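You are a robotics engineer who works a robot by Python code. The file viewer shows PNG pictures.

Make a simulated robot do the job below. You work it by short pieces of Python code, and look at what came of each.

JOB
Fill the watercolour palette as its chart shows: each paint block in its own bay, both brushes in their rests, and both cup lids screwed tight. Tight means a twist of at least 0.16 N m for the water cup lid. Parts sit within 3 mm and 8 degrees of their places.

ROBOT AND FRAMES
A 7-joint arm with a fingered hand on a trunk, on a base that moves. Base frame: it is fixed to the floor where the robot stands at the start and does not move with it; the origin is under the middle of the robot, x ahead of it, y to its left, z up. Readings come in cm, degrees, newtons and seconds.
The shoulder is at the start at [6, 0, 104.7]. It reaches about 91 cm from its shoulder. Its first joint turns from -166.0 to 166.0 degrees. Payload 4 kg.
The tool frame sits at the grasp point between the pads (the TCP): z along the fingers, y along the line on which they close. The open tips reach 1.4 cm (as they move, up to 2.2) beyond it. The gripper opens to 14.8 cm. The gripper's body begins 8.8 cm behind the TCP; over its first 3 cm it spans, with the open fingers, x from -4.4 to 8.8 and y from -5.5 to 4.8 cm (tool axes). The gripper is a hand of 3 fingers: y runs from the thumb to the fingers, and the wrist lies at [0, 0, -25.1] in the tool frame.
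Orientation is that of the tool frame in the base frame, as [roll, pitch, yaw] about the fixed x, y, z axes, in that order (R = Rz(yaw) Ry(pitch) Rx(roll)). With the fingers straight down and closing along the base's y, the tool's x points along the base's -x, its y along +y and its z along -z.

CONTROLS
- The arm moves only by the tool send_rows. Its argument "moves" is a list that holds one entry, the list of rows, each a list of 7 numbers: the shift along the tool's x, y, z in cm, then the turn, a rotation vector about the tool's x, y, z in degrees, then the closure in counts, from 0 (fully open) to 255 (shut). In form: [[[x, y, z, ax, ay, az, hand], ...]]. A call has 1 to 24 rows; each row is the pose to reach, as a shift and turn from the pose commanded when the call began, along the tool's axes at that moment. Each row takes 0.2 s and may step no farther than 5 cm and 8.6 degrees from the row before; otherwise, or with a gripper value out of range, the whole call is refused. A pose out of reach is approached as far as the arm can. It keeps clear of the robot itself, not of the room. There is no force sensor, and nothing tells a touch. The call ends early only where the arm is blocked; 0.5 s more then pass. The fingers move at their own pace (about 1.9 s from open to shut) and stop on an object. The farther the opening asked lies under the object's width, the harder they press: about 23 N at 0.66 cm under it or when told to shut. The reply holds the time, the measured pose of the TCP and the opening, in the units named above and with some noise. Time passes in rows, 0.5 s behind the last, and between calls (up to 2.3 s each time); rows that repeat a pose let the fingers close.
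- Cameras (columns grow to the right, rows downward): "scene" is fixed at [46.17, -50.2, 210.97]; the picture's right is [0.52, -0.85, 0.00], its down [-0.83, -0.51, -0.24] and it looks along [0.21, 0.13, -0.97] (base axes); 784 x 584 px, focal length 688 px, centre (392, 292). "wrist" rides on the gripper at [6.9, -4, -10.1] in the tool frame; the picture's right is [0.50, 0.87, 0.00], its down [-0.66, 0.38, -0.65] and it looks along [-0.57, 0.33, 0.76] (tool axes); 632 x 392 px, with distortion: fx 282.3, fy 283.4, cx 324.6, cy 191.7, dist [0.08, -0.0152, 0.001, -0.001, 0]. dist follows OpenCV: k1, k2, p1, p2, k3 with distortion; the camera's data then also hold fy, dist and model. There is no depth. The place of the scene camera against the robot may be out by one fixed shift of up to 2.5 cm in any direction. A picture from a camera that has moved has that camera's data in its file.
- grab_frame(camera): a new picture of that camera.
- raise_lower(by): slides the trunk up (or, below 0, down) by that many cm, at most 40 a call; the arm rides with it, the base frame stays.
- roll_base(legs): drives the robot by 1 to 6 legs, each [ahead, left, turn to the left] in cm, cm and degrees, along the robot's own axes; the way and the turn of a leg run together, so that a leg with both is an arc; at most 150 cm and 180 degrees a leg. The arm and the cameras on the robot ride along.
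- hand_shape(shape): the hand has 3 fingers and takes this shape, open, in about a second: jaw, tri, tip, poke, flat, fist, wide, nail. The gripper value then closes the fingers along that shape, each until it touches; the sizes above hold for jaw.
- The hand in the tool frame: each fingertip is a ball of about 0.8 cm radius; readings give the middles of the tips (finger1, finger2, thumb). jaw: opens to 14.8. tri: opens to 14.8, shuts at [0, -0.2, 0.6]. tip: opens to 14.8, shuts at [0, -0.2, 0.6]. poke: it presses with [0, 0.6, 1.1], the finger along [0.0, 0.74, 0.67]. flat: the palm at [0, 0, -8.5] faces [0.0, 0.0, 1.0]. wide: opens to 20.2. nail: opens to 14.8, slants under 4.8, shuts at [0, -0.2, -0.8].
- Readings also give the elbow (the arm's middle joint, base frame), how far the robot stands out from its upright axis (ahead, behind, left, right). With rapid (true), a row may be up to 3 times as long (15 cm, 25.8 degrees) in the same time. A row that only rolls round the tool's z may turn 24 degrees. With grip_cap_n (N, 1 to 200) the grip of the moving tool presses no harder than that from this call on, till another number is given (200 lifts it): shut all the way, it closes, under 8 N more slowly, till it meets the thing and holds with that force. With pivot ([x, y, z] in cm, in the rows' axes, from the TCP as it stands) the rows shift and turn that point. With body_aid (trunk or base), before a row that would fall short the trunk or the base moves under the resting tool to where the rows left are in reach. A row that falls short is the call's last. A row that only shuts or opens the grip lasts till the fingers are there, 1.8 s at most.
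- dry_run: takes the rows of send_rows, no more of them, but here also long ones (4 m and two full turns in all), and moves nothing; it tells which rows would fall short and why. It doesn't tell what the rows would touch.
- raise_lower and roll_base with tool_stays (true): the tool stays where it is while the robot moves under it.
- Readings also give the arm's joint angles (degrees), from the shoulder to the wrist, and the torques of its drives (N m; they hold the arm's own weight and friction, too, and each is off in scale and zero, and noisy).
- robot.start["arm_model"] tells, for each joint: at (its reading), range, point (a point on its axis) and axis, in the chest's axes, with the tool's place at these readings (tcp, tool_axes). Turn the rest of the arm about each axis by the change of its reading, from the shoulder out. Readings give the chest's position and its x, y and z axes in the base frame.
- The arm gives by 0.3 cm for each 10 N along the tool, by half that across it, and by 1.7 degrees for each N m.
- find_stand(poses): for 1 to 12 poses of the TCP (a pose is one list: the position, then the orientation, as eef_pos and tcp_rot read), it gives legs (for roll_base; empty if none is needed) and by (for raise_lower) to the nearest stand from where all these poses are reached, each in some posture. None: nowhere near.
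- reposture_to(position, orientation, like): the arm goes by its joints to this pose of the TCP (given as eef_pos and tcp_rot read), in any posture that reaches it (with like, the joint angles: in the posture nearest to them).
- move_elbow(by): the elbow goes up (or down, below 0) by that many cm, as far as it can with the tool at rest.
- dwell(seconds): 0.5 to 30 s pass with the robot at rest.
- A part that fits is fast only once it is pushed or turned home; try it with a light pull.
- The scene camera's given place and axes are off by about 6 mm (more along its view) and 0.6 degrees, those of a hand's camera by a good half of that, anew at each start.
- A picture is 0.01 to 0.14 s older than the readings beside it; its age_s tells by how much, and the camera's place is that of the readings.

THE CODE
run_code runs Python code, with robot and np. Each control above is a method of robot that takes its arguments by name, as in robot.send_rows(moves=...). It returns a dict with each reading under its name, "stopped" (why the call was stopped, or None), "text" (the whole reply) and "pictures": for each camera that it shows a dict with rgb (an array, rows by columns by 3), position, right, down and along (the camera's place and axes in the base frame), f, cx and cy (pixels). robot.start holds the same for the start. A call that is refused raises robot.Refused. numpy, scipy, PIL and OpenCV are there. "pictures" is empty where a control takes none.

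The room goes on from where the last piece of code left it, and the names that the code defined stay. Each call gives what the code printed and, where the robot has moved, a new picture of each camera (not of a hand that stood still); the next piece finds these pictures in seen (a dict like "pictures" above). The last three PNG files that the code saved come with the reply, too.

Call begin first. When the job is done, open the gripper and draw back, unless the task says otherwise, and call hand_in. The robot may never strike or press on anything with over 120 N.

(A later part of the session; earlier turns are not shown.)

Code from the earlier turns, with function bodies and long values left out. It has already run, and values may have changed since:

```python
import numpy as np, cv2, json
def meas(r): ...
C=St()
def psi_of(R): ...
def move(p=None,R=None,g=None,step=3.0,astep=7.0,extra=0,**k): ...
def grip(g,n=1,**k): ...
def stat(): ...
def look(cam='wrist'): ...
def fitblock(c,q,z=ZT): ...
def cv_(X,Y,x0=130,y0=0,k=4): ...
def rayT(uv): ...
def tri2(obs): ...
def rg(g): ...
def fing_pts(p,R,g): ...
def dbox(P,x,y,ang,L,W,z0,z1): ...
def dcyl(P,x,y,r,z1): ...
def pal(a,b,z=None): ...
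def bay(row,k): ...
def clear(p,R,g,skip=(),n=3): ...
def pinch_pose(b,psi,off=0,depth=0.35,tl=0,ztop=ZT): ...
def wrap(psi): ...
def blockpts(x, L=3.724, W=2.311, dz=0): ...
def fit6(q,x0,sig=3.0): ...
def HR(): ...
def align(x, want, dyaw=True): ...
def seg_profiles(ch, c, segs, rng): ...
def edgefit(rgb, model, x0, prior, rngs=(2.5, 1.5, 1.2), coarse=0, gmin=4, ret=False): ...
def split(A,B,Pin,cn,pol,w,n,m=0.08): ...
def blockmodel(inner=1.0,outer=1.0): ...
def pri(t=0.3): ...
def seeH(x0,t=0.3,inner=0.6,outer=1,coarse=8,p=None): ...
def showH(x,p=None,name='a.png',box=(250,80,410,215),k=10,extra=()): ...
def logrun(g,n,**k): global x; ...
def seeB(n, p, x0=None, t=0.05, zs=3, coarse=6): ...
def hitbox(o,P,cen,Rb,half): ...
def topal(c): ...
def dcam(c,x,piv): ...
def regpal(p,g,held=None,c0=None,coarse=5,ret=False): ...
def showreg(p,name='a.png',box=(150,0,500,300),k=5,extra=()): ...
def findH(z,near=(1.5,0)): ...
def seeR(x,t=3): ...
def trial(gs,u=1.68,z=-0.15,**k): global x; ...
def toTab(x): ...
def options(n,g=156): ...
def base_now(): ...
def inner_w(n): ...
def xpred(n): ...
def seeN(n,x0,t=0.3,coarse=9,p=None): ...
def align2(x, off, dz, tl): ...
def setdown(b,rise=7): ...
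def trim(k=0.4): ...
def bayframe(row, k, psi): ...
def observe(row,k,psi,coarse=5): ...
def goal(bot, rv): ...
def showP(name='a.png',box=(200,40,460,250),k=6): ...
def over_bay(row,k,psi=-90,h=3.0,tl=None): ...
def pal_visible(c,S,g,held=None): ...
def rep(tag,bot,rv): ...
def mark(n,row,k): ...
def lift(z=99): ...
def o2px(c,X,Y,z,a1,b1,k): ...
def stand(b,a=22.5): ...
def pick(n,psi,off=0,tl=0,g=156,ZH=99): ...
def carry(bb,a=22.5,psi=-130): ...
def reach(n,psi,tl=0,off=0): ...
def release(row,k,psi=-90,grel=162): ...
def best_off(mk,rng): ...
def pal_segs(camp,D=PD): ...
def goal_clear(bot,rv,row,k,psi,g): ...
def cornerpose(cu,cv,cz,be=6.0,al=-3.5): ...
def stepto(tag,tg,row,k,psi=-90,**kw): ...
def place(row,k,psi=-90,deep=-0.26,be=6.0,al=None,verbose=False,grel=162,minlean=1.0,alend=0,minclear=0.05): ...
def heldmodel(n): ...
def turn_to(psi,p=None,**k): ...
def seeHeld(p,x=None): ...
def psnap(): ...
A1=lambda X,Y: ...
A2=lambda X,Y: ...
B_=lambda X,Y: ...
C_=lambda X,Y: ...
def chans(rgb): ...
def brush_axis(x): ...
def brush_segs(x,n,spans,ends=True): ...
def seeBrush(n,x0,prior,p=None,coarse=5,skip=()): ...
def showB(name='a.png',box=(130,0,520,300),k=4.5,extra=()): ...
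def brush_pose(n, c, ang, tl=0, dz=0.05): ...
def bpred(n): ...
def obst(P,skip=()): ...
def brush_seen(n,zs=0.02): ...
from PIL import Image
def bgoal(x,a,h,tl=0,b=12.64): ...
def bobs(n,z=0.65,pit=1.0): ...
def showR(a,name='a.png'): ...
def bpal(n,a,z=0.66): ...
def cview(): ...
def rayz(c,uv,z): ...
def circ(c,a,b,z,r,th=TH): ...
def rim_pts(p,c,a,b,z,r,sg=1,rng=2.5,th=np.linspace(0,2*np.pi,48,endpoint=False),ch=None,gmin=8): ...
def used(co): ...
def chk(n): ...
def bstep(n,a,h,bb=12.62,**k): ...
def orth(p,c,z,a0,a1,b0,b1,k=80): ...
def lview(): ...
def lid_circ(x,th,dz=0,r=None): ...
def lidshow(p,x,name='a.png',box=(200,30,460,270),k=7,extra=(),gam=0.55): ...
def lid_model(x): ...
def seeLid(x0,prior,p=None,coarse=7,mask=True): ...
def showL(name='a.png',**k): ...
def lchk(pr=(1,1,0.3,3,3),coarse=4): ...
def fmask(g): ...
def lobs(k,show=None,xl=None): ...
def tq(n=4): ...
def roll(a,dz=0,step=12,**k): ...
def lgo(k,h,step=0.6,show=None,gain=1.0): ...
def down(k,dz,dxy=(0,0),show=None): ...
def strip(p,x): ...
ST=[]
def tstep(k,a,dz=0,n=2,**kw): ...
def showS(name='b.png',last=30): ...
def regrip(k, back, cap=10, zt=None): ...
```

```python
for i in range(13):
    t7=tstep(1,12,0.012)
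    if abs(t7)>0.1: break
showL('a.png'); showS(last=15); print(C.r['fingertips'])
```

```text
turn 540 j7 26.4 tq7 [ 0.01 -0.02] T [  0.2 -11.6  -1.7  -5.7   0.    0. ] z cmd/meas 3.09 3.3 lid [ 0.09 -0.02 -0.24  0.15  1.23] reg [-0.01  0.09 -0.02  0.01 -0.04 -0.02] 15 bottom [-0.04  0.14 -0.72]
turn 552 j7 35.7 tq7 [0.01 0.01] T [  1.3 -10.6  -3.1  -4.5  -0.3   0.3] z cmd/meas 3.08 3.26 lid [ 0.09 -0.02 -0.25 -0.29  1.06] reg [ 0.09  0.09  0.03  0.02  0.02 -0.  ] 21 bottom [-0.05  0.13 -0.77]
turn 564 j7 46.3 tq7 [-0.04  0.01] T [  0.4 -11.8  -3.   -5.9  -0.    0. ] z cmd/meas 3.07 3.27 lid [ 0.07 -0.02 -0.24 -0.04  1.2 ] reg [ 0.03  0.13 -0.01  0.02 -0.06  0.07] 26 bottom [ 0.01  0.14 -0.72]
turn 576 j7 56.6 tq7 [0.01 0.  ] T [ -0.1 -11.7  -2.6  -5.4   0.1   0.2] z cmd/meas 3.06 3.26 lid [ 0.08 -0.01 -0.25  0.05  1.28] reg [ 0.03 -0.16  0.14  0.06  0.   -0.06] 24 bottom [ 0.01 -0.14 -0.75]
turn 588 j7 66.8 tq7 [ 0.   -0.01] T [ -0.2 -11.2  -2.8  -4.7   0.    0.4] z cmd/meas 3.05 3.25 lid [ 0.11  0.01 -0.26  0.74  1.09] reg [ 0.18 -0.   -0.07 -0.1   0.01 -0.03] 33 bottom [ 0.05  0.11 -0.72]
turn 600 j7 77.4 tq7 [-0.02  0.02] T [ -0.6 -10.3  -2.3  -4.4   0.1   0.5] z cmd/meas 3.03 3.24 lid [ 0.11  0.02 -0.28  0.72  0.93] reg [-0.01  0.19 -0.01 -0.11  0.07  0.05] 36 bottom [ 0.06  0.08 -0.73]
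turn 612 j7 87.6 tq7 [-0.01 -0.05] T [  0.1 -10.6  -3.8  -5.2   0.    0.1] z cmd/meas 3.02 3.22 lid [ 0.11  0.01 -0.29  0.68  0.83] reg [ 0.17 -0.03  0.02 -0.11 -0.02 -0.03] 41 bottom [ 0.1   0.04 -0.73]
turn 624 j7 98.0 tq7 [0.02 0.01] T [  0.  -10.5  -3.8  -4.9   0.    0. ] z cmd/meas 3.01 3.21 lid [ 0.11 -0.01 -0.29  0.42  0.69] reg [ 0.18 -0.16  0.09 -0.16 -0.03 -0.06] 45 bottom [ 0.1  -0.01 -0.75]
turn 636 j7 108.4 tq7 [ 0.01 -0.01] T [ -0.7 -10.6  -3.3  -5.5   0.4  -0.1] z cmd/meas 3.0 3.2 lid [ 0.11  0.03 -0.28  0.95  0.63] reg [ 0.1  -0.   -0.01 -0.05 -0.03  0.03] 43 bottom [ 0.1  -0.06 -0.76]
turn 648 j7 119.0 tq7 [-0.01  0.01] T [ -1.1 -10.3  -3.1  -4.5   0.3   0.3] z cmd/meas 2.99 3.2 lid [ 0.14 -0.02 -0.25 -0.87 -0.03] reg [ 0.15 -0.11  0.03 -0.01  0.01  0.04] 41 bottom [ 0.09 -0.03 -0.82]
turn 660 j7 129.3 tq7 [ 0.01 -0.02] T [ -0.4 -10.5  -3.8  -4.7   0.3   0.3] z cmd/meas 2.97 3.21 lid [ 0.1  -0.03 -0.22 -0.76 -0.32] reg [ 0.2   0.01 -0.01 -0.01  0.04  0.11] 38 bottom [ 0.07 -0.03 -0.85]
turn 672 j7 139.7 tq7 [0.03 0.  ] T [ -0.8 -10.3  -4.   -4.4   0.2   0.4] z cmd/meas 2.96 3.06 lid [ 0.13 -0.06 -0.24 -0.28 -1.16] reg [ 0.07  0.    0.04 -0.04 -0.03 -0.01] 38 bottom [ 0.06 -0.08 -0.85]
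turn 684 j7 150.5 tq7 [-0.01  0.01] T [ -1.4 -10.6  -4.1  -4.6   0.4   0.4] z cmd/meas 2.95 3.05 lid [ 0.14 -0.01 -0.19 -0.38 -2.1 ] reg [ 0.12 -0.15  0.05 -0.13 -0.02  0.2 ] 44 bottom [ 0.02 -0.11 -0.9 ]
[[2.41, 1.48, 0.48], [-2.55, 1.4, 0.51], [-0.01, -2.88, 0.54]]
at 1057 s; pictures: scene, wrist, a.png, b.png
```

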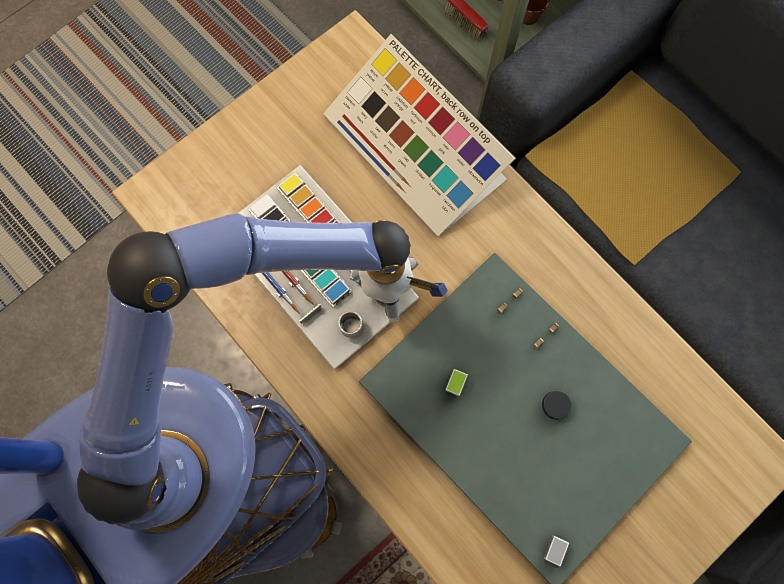

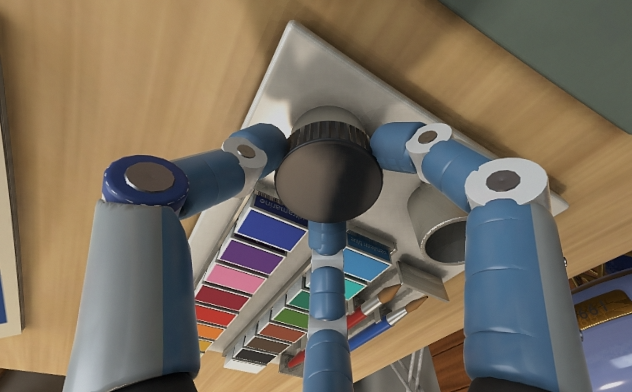

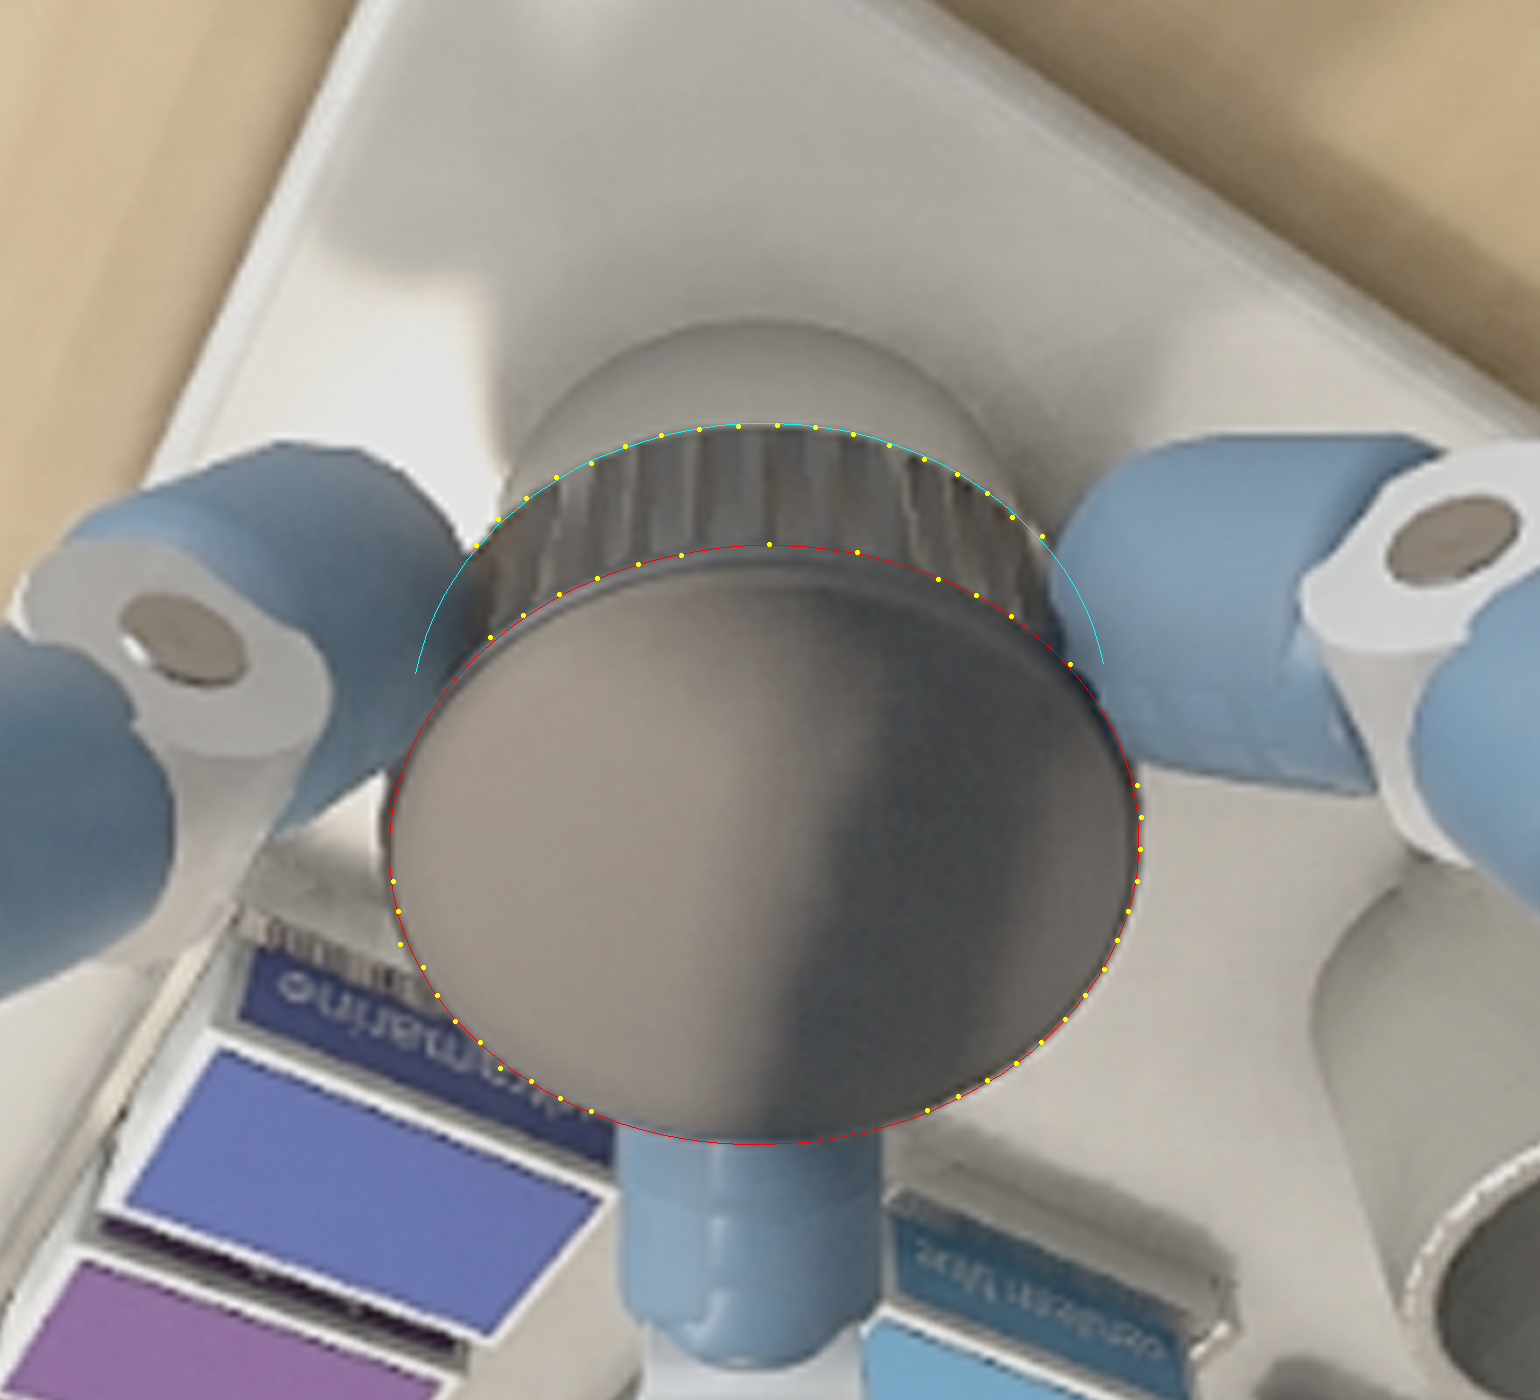

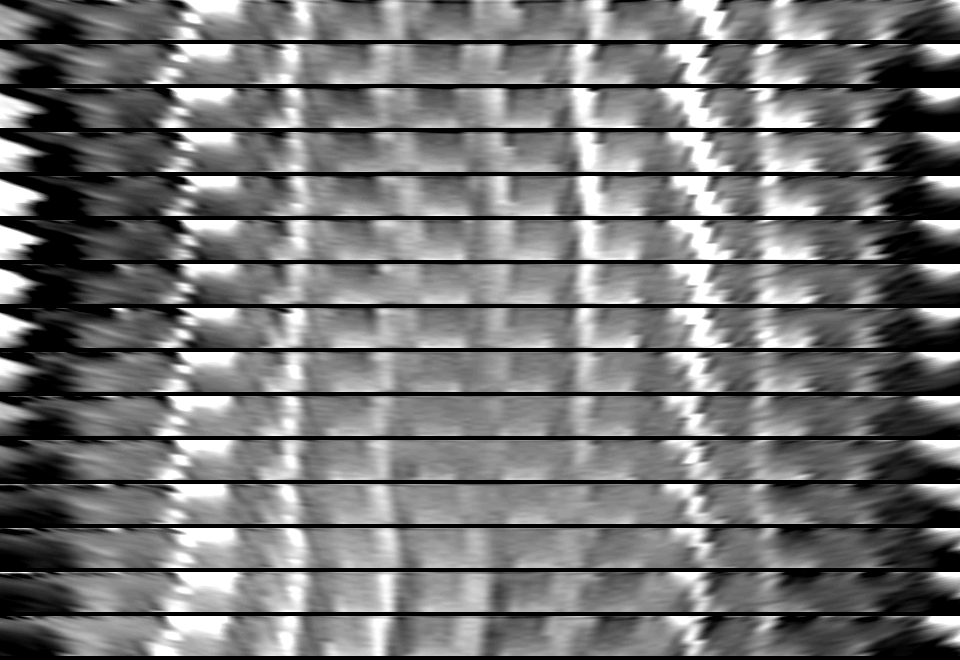

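```python
regrip(1,336); ST.clear(); ST.append(strip(C.img,C.ls[0])); move(C.p+[0,0,-0.1],step=0.2)
for i in range(20):
    t7=tstep(1,12,0.011)
    if abs(t7)>0.08: break
showL('a.png'); showS(); print(C.r['fingertips'])
```

```text
1062.8 lid [-0.01 -0.09 -0.19 -0.26  1.3 ] 0.19 reg [ 0.01 -0.04  0.08  0.13  0.24  0.08] 0.14 57 | axis [-0.07 -0.08] tcp z 3.14 lid bottom [ 0.   -0.11 -0.87] lean [-0.57 -0.1 ] 
1063.2 lid [ 0.09 -0.05 -0.1  -0.46  1.58] 0.21 reg [ 0.07 -0.1  -0.06  0.12  0.22 -0.03] 0.11 58 | axis [ 0. -0.] tcp z 3.24 lid bottom [ 0.   -0.11 -0.87] lean [-0.5  -0.13] 
1066.2 lid [ 0.1  -0.04 -0.14 -0.01  1.23] 0.18 reg [ 0.05 -0.09 -0.05  0.15  0.1  -0.01] 0.13 62 | axis [-0.01  0.  ] tcp z 3.21 lid bottom [-0.01 -0.11 -0.85] lean [-0.43 -0.09] 
[  0.24 -11.58   3.98  -6.06  -0.11  -0.07  -0.01] [[2.52, 1.56, 0.63], [-2.63, 1.45, 0.6], [-0.03, -2.89, 0.56]] [20.5, 39.4, 29.6, 95.7, -23.8, 51.6, -138.8]
turn 696 j7 -128.6 tq7 [ 0.02 -0.02] T [ -0.1 -11.2   3.7  -5.5   0.   -0.2] z cmd/meas 3.03 3.24 lid [ 0.14 -0.05 -0.2   0.29  1.53] reg [ 0.2  -0.05  0.03  0.04 -0.02  0.14] 54 bottom [-0.03 -0.1  -0.83]
turn 708 j7 -118.0 tq7 [ 0.03 -0.03] T [  0.3 -10.9   2.9  -5.6  -0.1  -0.1] z cmd/meas 3.02 3.13 lid [ 0.13 -0.05 -0.2  -0.53  1.4 ] reg [ 0.02 -0.03 -0.02 -0.01 -0.03  0.07] 38 bottom [-0.06 -0.07 -0.84]
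turn 720 j7 -107.9 tq7 [ 0.02 -0.03] T [ -0.1 -10.9   2.8  -5.4   0.   -0.1] z cmd/meas 3.01 3.12 lid [ 0.14 -0.07 -0.22 -0.17  1.39] reg [ 0.18 -0.05 -0.03 -0.   -0.01 -0.16] 39 bottom [-0.12 -0.04 -0.88]
turn 732 j7 -97.4 tq7 [ 0.04 -0.02] T [ -0.1 -10.5   2.8  -5.3   0.1   0.1] z cmd/meas 3.0 3.12 lid [ 0.12 -0.06 -0.19  0.32  1.09] reg [ 0.12  0.05  0.06  0.08 -0.18 -0.01] 44 bottom [-0.14 -0.08 -0.85]
turn 744 j7 -87.3 tq7 [ 0.03 -0.02] T [  0.  -10.9   2.2  -5.4   0.1  -0. ] z cmd/meas 2.99 3.12 lid [ 0.12 -0.06 -0.19  0.56  0.98] reg [-0.04 -0.13  0.11 -0.15 -0.18 -0.22] 42 bottom [-0.2  -0.13 -0.78]
turn 756 j7 -77.0 tq7 [ 0.05 -0.02] T [ -0.2 -10.5   2.   -5.1   0.1   0.1] z cmd/meas 2.98 3.1 lid [ 0.12 -0.05 -0.21  1.47  1.16] reg [ 0.12 -0.08  0.16 -0.24 -0.03 -0.05] 40 bottom [-0.21 -0.12 -0.7 ]
turn 768 j7 -67.0 tq7 [ 0.01 -0.02] T [ -0.3 -10.8   1.8  -5.2   0.2   0.1] z cmd/meas 2.96 3.09 lid [ 0.12 -0.06 -0.21  1.59  1.19] reg [ 0.16 -0.02 -0.03  0.03  0.03  0.02] 27 bottom [-0.15  0.02 -0.89]
turn 780 j7 -56.4 tq7 [0.02 0.  ] T [ -0.9 -10.9   2.4  -6.1   0.3  -0.3] z cmd/meas 2.95 3.08 lid [ 0.15 -0.09 -0.2   1.53  0.34] reg [ 0.17 -0.05  0.    0.01  0.16  0.04] 21 bottom [-0.17  0.01 -0.87]
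turn 792 j7 -46.1 tq7 [0.01 0.03] T [ -0.5 -10.5   1.3  -5.    0.2  -0.1] z cmd/meas 2.94 3.09 lid [ 0.13 -0.08 -0.2   1.36  0.09] reg [ 0.05 -0.05  0.08  0.03  0.09 -0.12] 19 bottom [-0.16  0.07 -0.91]
turn 804 j7 -35.5 tq7 [0.01 0.01] T [ -0.7 -11.1   1.5  -6.1   0.3  -0.3] z cmd/meas 2.93 3.1 lid [ 0.1  -0.12 -0.16  0.39  0.12] reg [ 0.11  0.03 -0.04 -0.05  0.03 -0.25] 19 bottom [-0.16  0.09 -0.99]
turn 816 j7 -25.2 tq7 [ 0.06 -0.02] T [  0.2 -10.8   0.7  -5.4   0.1  -0.1] z cmd/meas 2.92 3.09 lid [ 0.09 -0.09 -0.14  0.32  0.29] reg [ 0.02  0.01 -0.08 -0.01  0.01 -0.32] 16 bottom [-0.17  0.1  -1.  ]
turn 828 j7 -15.0 tq7 [-0.01  0.04] T [ -1.  -10.5   1.1  -5.2   0.3  -0.3] z cmd/meas 2.91 3.06 lid [ 0.09 -0.1  -0.15  0.36 -0.02] reg [ 0.07  0.01 -0.05  0.12 -0.05 -0.22] 16 bottom [-0.15  0.11 -0.99]
turn 840 j7 -4.4 tq7 [-0.04  0.02] T [ -1.6 -10.    1.8  -4.6   0.5   0.1] z cmd/meas 2.9 3.05 lid [ 0.04 -0.08 -0.13 -1.23 -0.17] reg [-0.09 -0.15  0.12  0.03 -0.21 -0.26] 10 bottom [-0.18 -0.09 -0.87]
turn 852 j7 5.9 tq7 [-0.01  0.02] T [ -1.4 -10.9   1.   -5.8   0.5  -0.1] z cmd/meas 2.89 3.06 lid [ 0.04 -0.06 -0.1  -1.16 -1.08] reg [-0.06  0.05  0.34  0.03 -0.13 -0.13] 10 bottom [-0.2   0.18 -0.78]
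turn 864 j7 16.1 tq7 [ 0.03 -0.03] T [ -0.6 -11.1  -0.2  -5.5   0.3  -0.1] z cmd/meas 2.88 3.05 lid [ 0.08 -0.03 -0.14  0.76 -0.24] reg [ 0.21  0.01  0.05  0.05 -0.06  0.03] 13 bottom [-0.03  0.13 -1.02]
turn 876 j7 26.2 tq7 [0.09 0.01] T [ -0.9 -10.8   0.   -4.8   0.3   0.3] z cmd/meas 2.87 3.05 lid [ 0.1  -0.01 -0.13  0.34 -0.5 ] reg [ 0.04  0.07  0.06  0.01 -0.02 -0.05] 13 bottom [-0.02  0.13 -1.04]
turn 888 j7 36.3 tq7 [0.14 0.17] T [ -0.1 -10.9  -1.2  -5.    0.2   0.1] z cmd/meas 2.85 3.04 lid [ 0.12 -0.06 -0.14  0.05  0.62] reg [0.24 0.07 0.1  0.06 0.01 0.1 ] 20 bottom [-0.03  0.12 -1.07]
[[2.61, 1.34, 0.58], [-2.59, 1.57, 0.5], [-0.02, -3.04, 0.55]]
at 1086 s; pictures: scene, wrist, a.png, b.png
```

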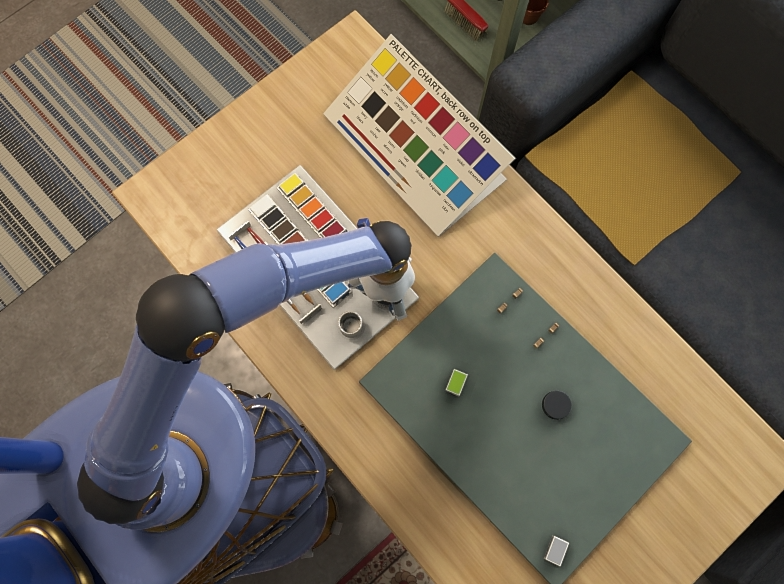

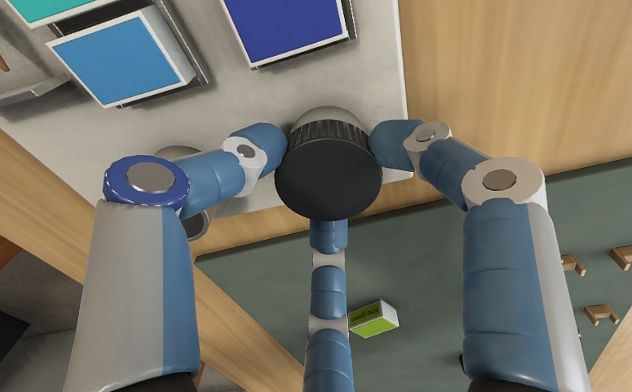

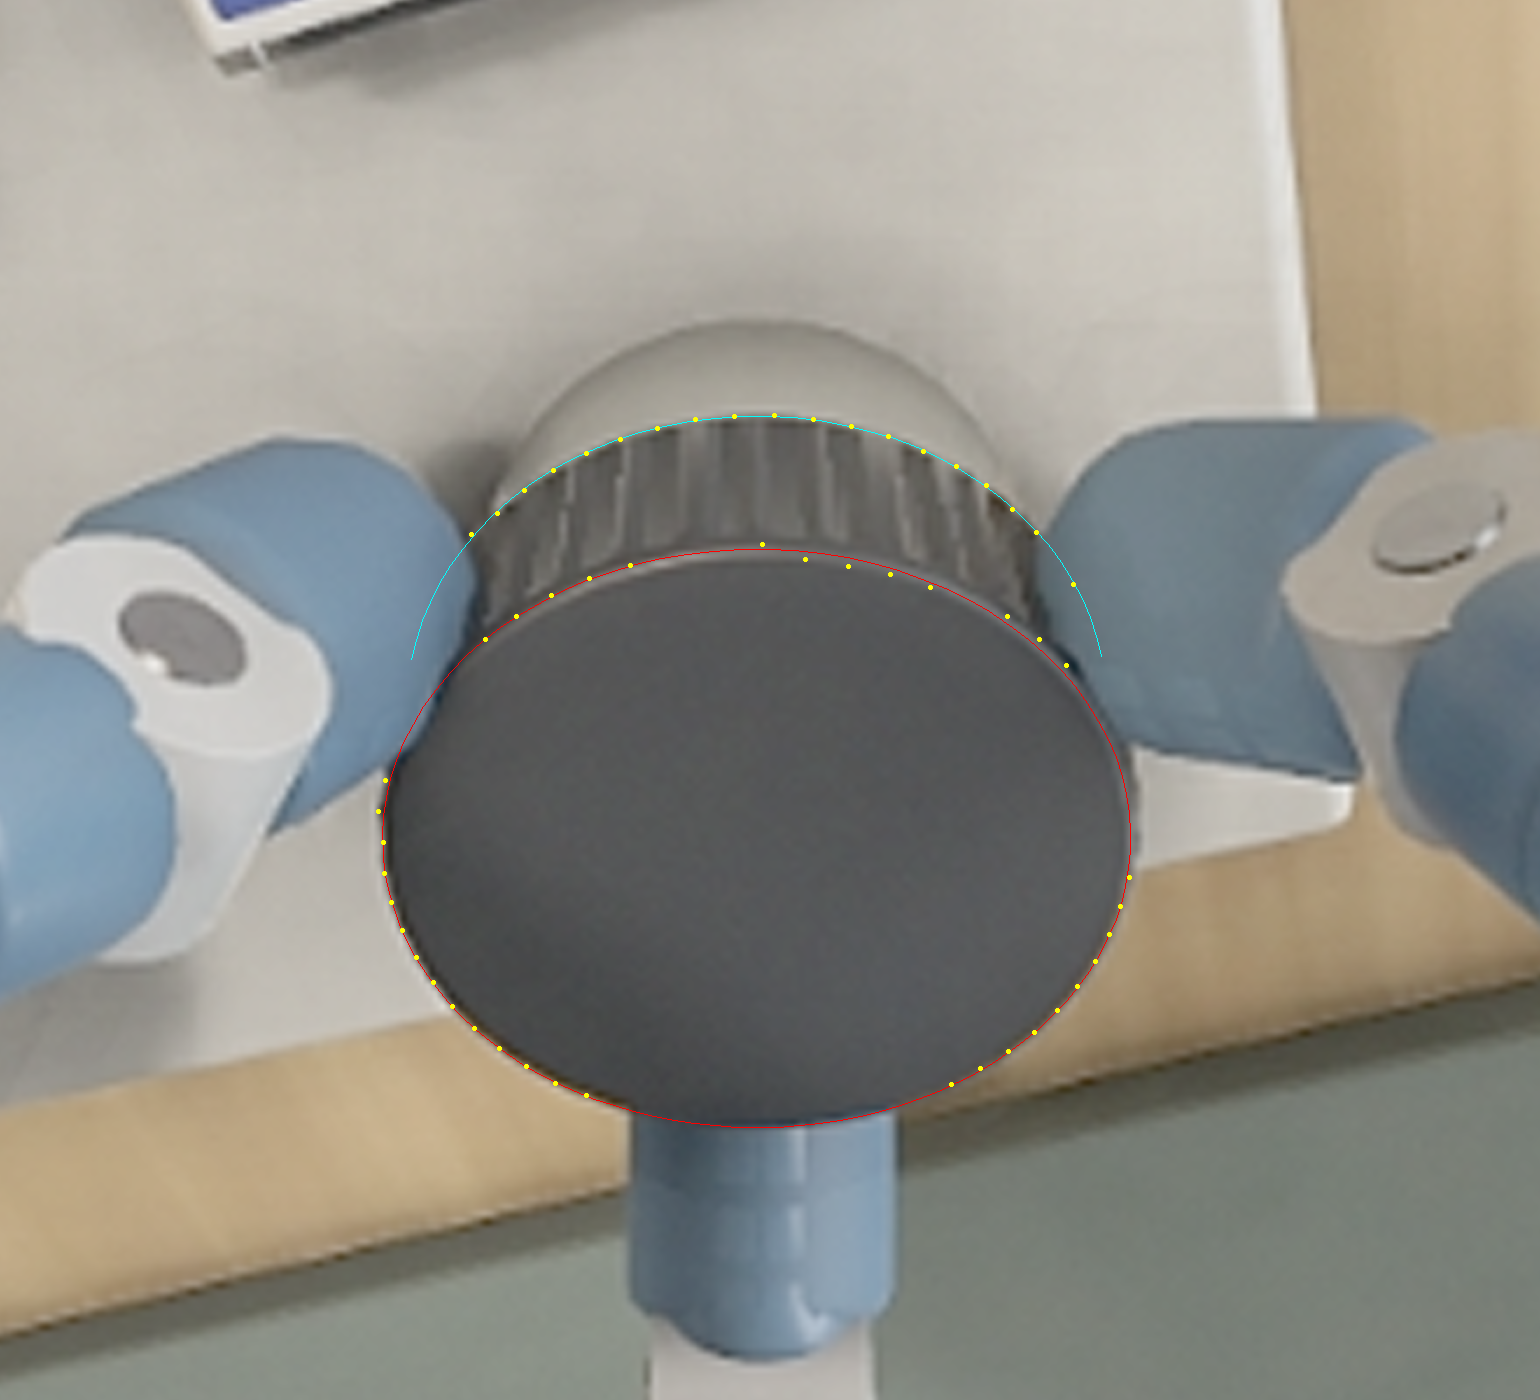

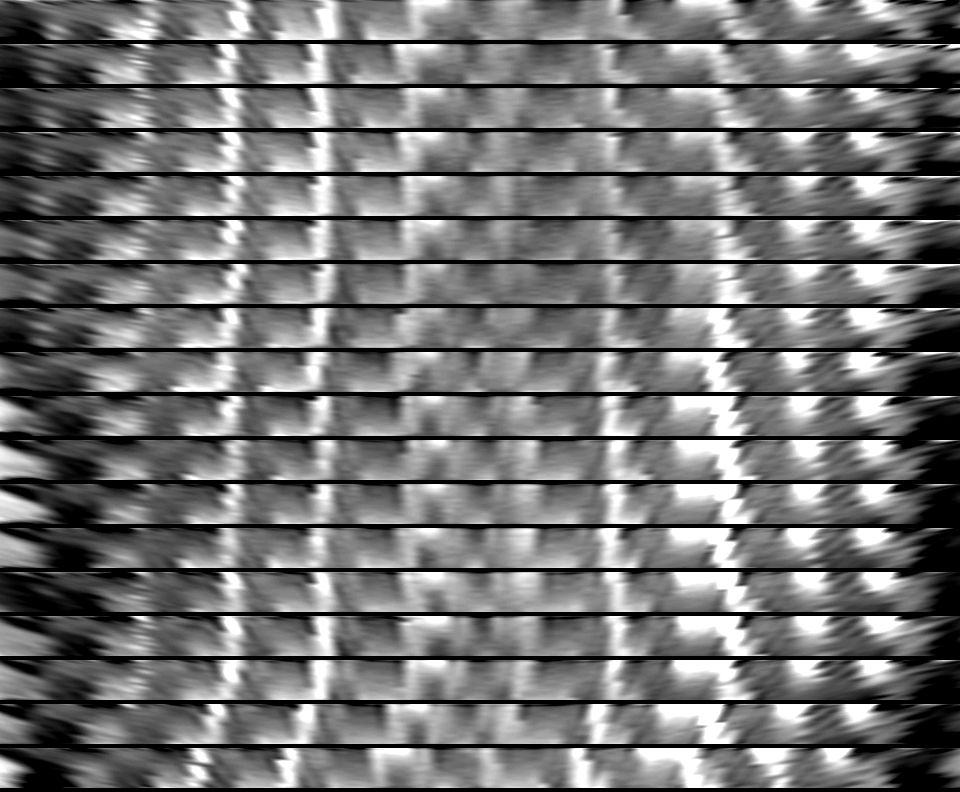

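```python
for i in range(7):
    t7=tstep(1,4,0.0,n=4)
    if abs(t7)>0.26: break
showL('a.png'); showS(last=10); print(C.r['fingertips'])
```

```text
turn 892 j7 39.6 tq7 [0.3  0.25 0.23 0.27] T [  0.4 -10.1  -1.8  -4.5   0.1   0.1] z cmd/meas 2.85 3.01 lid [ 0.08 -0.07 -0.18 -0.05  1.49] reg [ 0.04  0.05 -0.05  0.01 -0.02  0.04] 24 bottom [-0.02  0.14 -1.  ]
[[2.54, 1.37, 0.56], [-2.64, 1.39, 0.48], [-0.05, -2.91, 0.62]]
at 1088 s; pictures: scene, wrist, a.png, b.png
```

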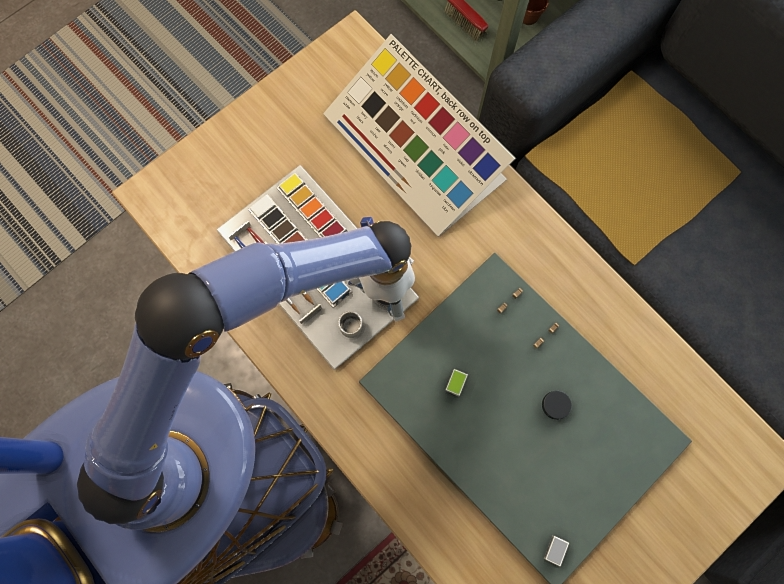

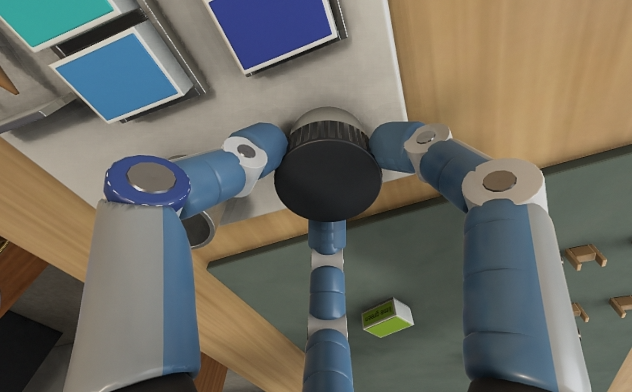

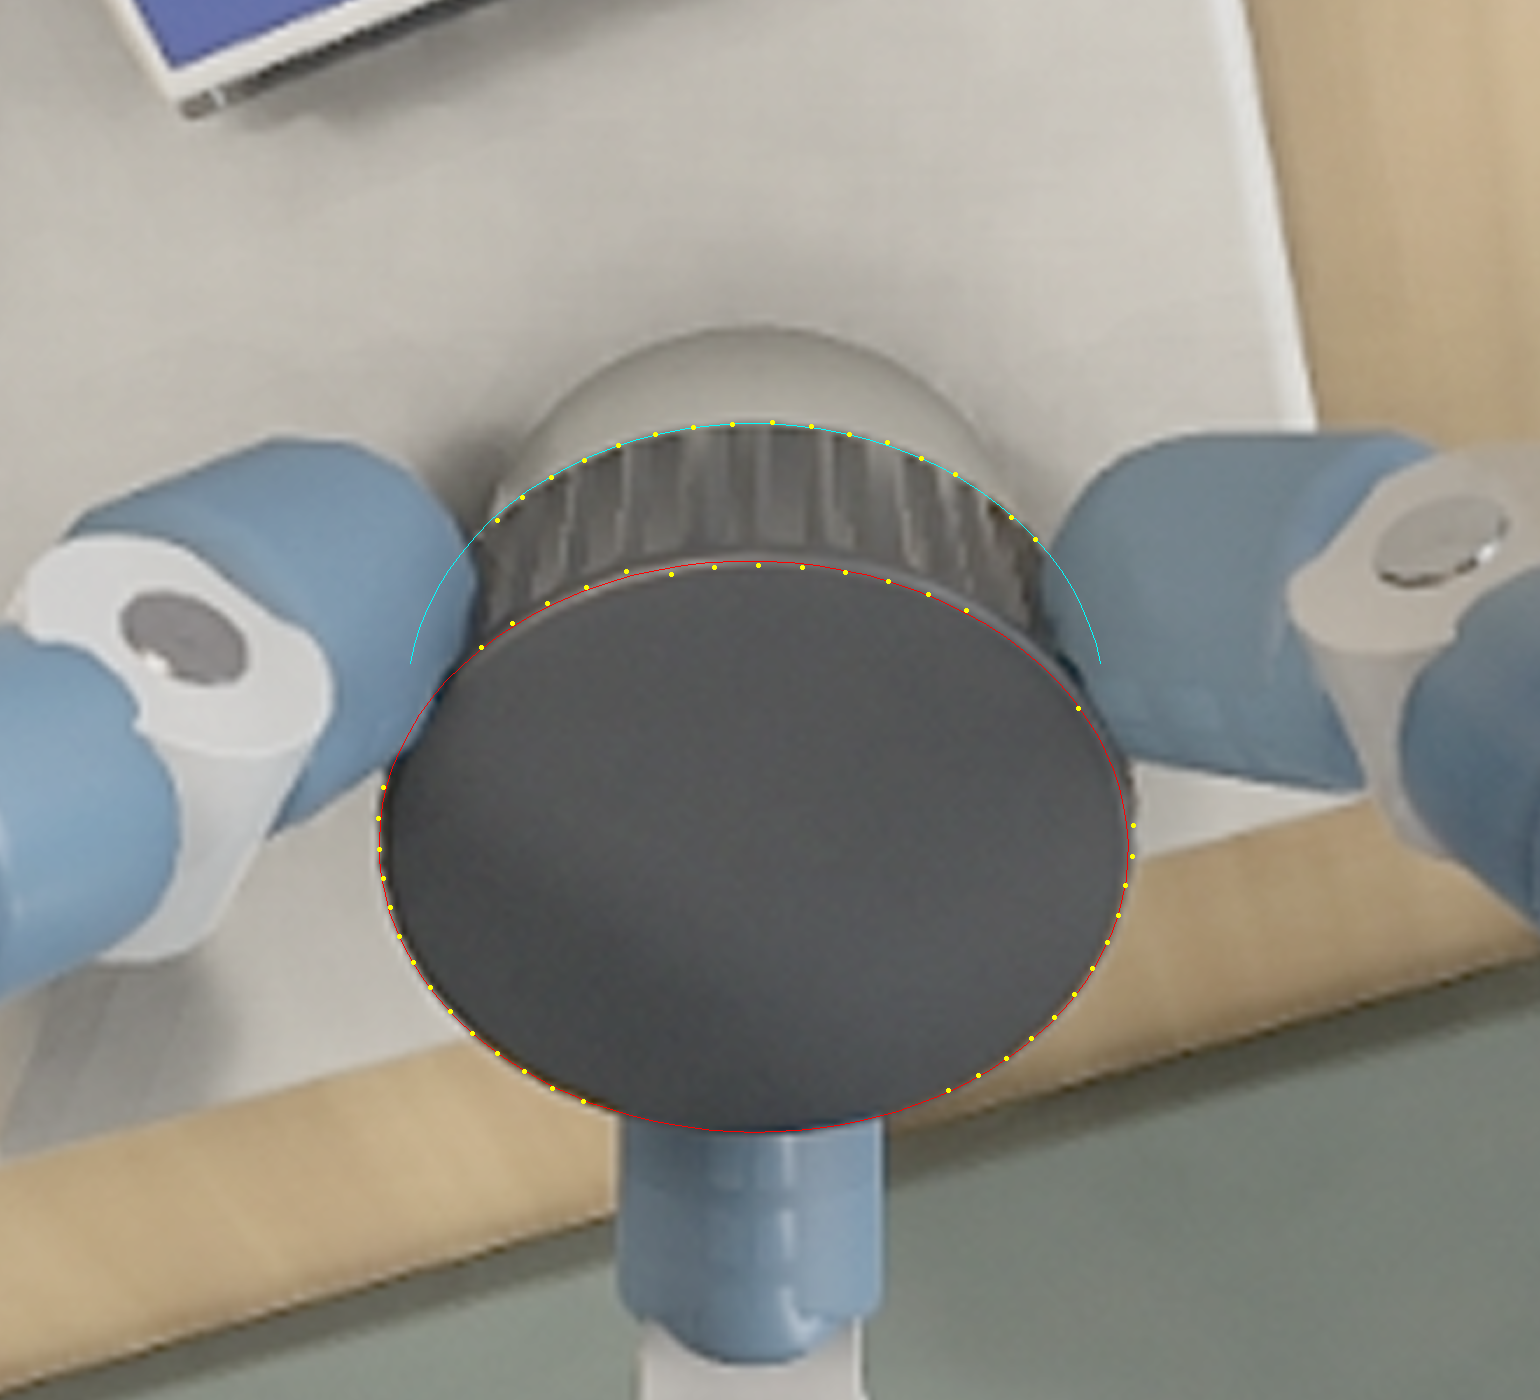

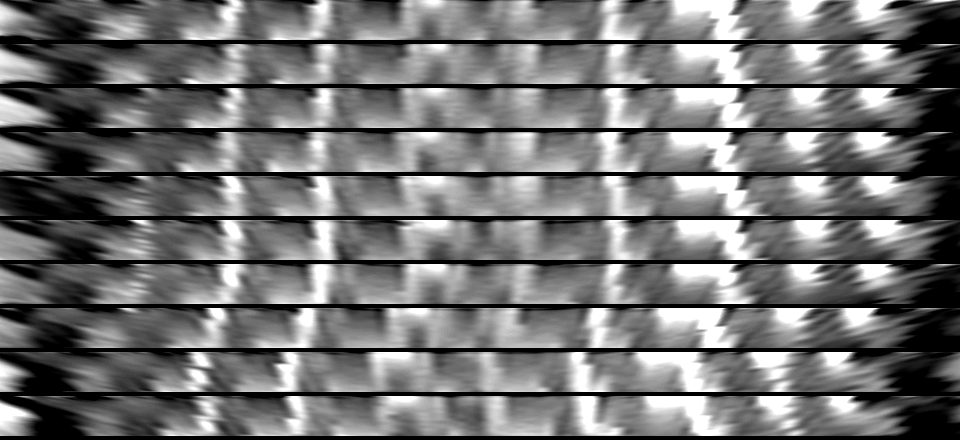

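```python
t7=tstep(1,3,0.0,n=5); showS(last=10); print(C.r['fingertips'])
```

```text
turn 895 j7 42.2 tq7 [0.28 0.29 0.29 0.27 0.3 ] T [  0.5 -10.7  -2.1  -5.1   0.2   0. ] z cmd/meas 2.85 3.02 lid [ 0.07 -0.06 -0.16 -0.17  1.25] reg [-0.01  0.05 -0.02  0.01 -0.01  0.12] 24 bottom [-0.02  0.13 -1.02]
[[2.54, 1.37, 0.56], [-2.64, 1.39, 0.48], [-0.05, -2.91, 0.62]]
at 1090 s; pictures: scene, wrist, b.png
```

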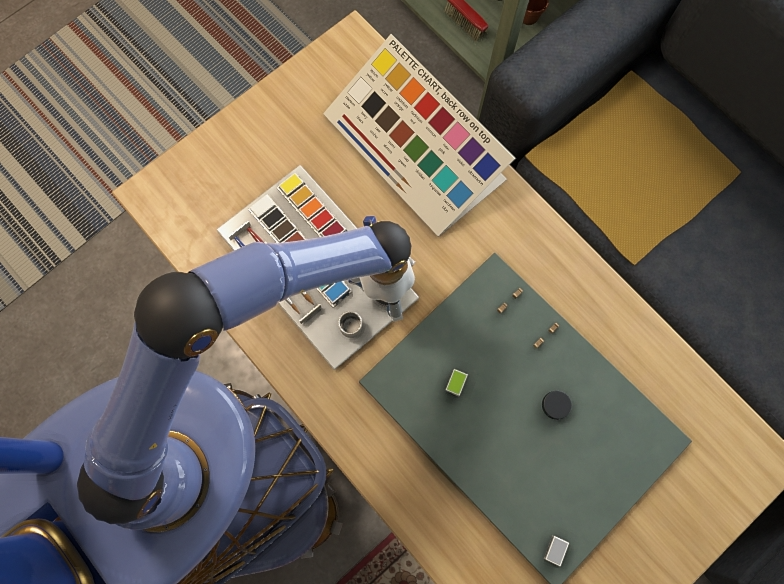

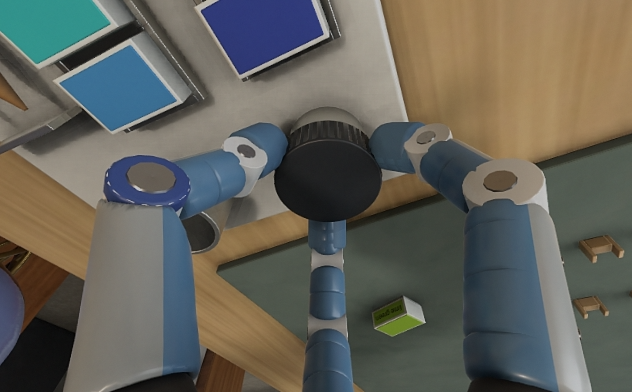

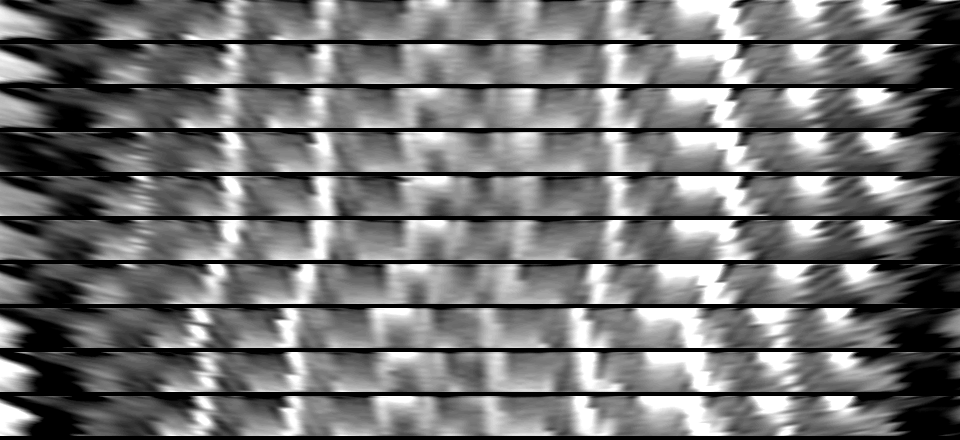

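```python
grip(166); grip(154); T=tq(3); print(T[:,6]); d=lobs(1); ST.append(strip(C.img,C.ls[0])); showS(last=5)
move(C.p+[0,0,2.5],step=0.8); move([C.p[0],C.p[1],99.5],psi_of(C.R),step=2.5); trim()
turn_to(-180,[74,-10,99.5],g=140); p=look(); Image.fromarray(p['rgb']).resize((1896,1176),Image.LANCZOS).save('c.png')
turn_to(-90,[74,-10,99.5]); stand(-39,22.5)
turn_to(-90,[87.15,-44.45,97]); move([87.15,-44.45,93.0],-90,step=2); trim(); C.r=robot.dwell(seconds=0.5)
x=np.r_[C.R.T@(np.array([87.15,-44.45,90.45])-C.p),0,0]; o=seeLid(x,[1,1,0.3,0.3,0.3]); print(o[0].round(2),o[1:],'table',(C.p+C.R@o[0][:3]).round(2)); x=o[0]; showL(); stat()
```

```text
[-0.03 -0.04 -0.01]
1093.3 lid [ 0.06 -0.06 -0.19 -0.04  1.19] 0.15 reg [ 0.02  0.15 -0.1   0.02 -0.01  0.06] 0.15 24 | axis [-0.02  0.06] tcp z 3.03 lid bottom [-0.    0.14 -0.98] lean [ 0.03 -0.2 ] 
base [ 22.7 -39.5] -0.2
[-0.15  0.32  2.19 -0.33  0.61] (0.27, 74) table [ 87.04 -44.29  90.66]
t 1107.5 cmd [ 87.25 -44.58  92.86] -89.9 meas [ 87.41 -44.76  92.65] -89.8 zaxis [-0.002  0.001 -1.   ] open 6.63 q [14.9, 55.7, 18.1, 62.1, -15.7, 64.9, -148.2]
at 1107 s; pictures: scene, wrist, b.png, c.png, a.png
```

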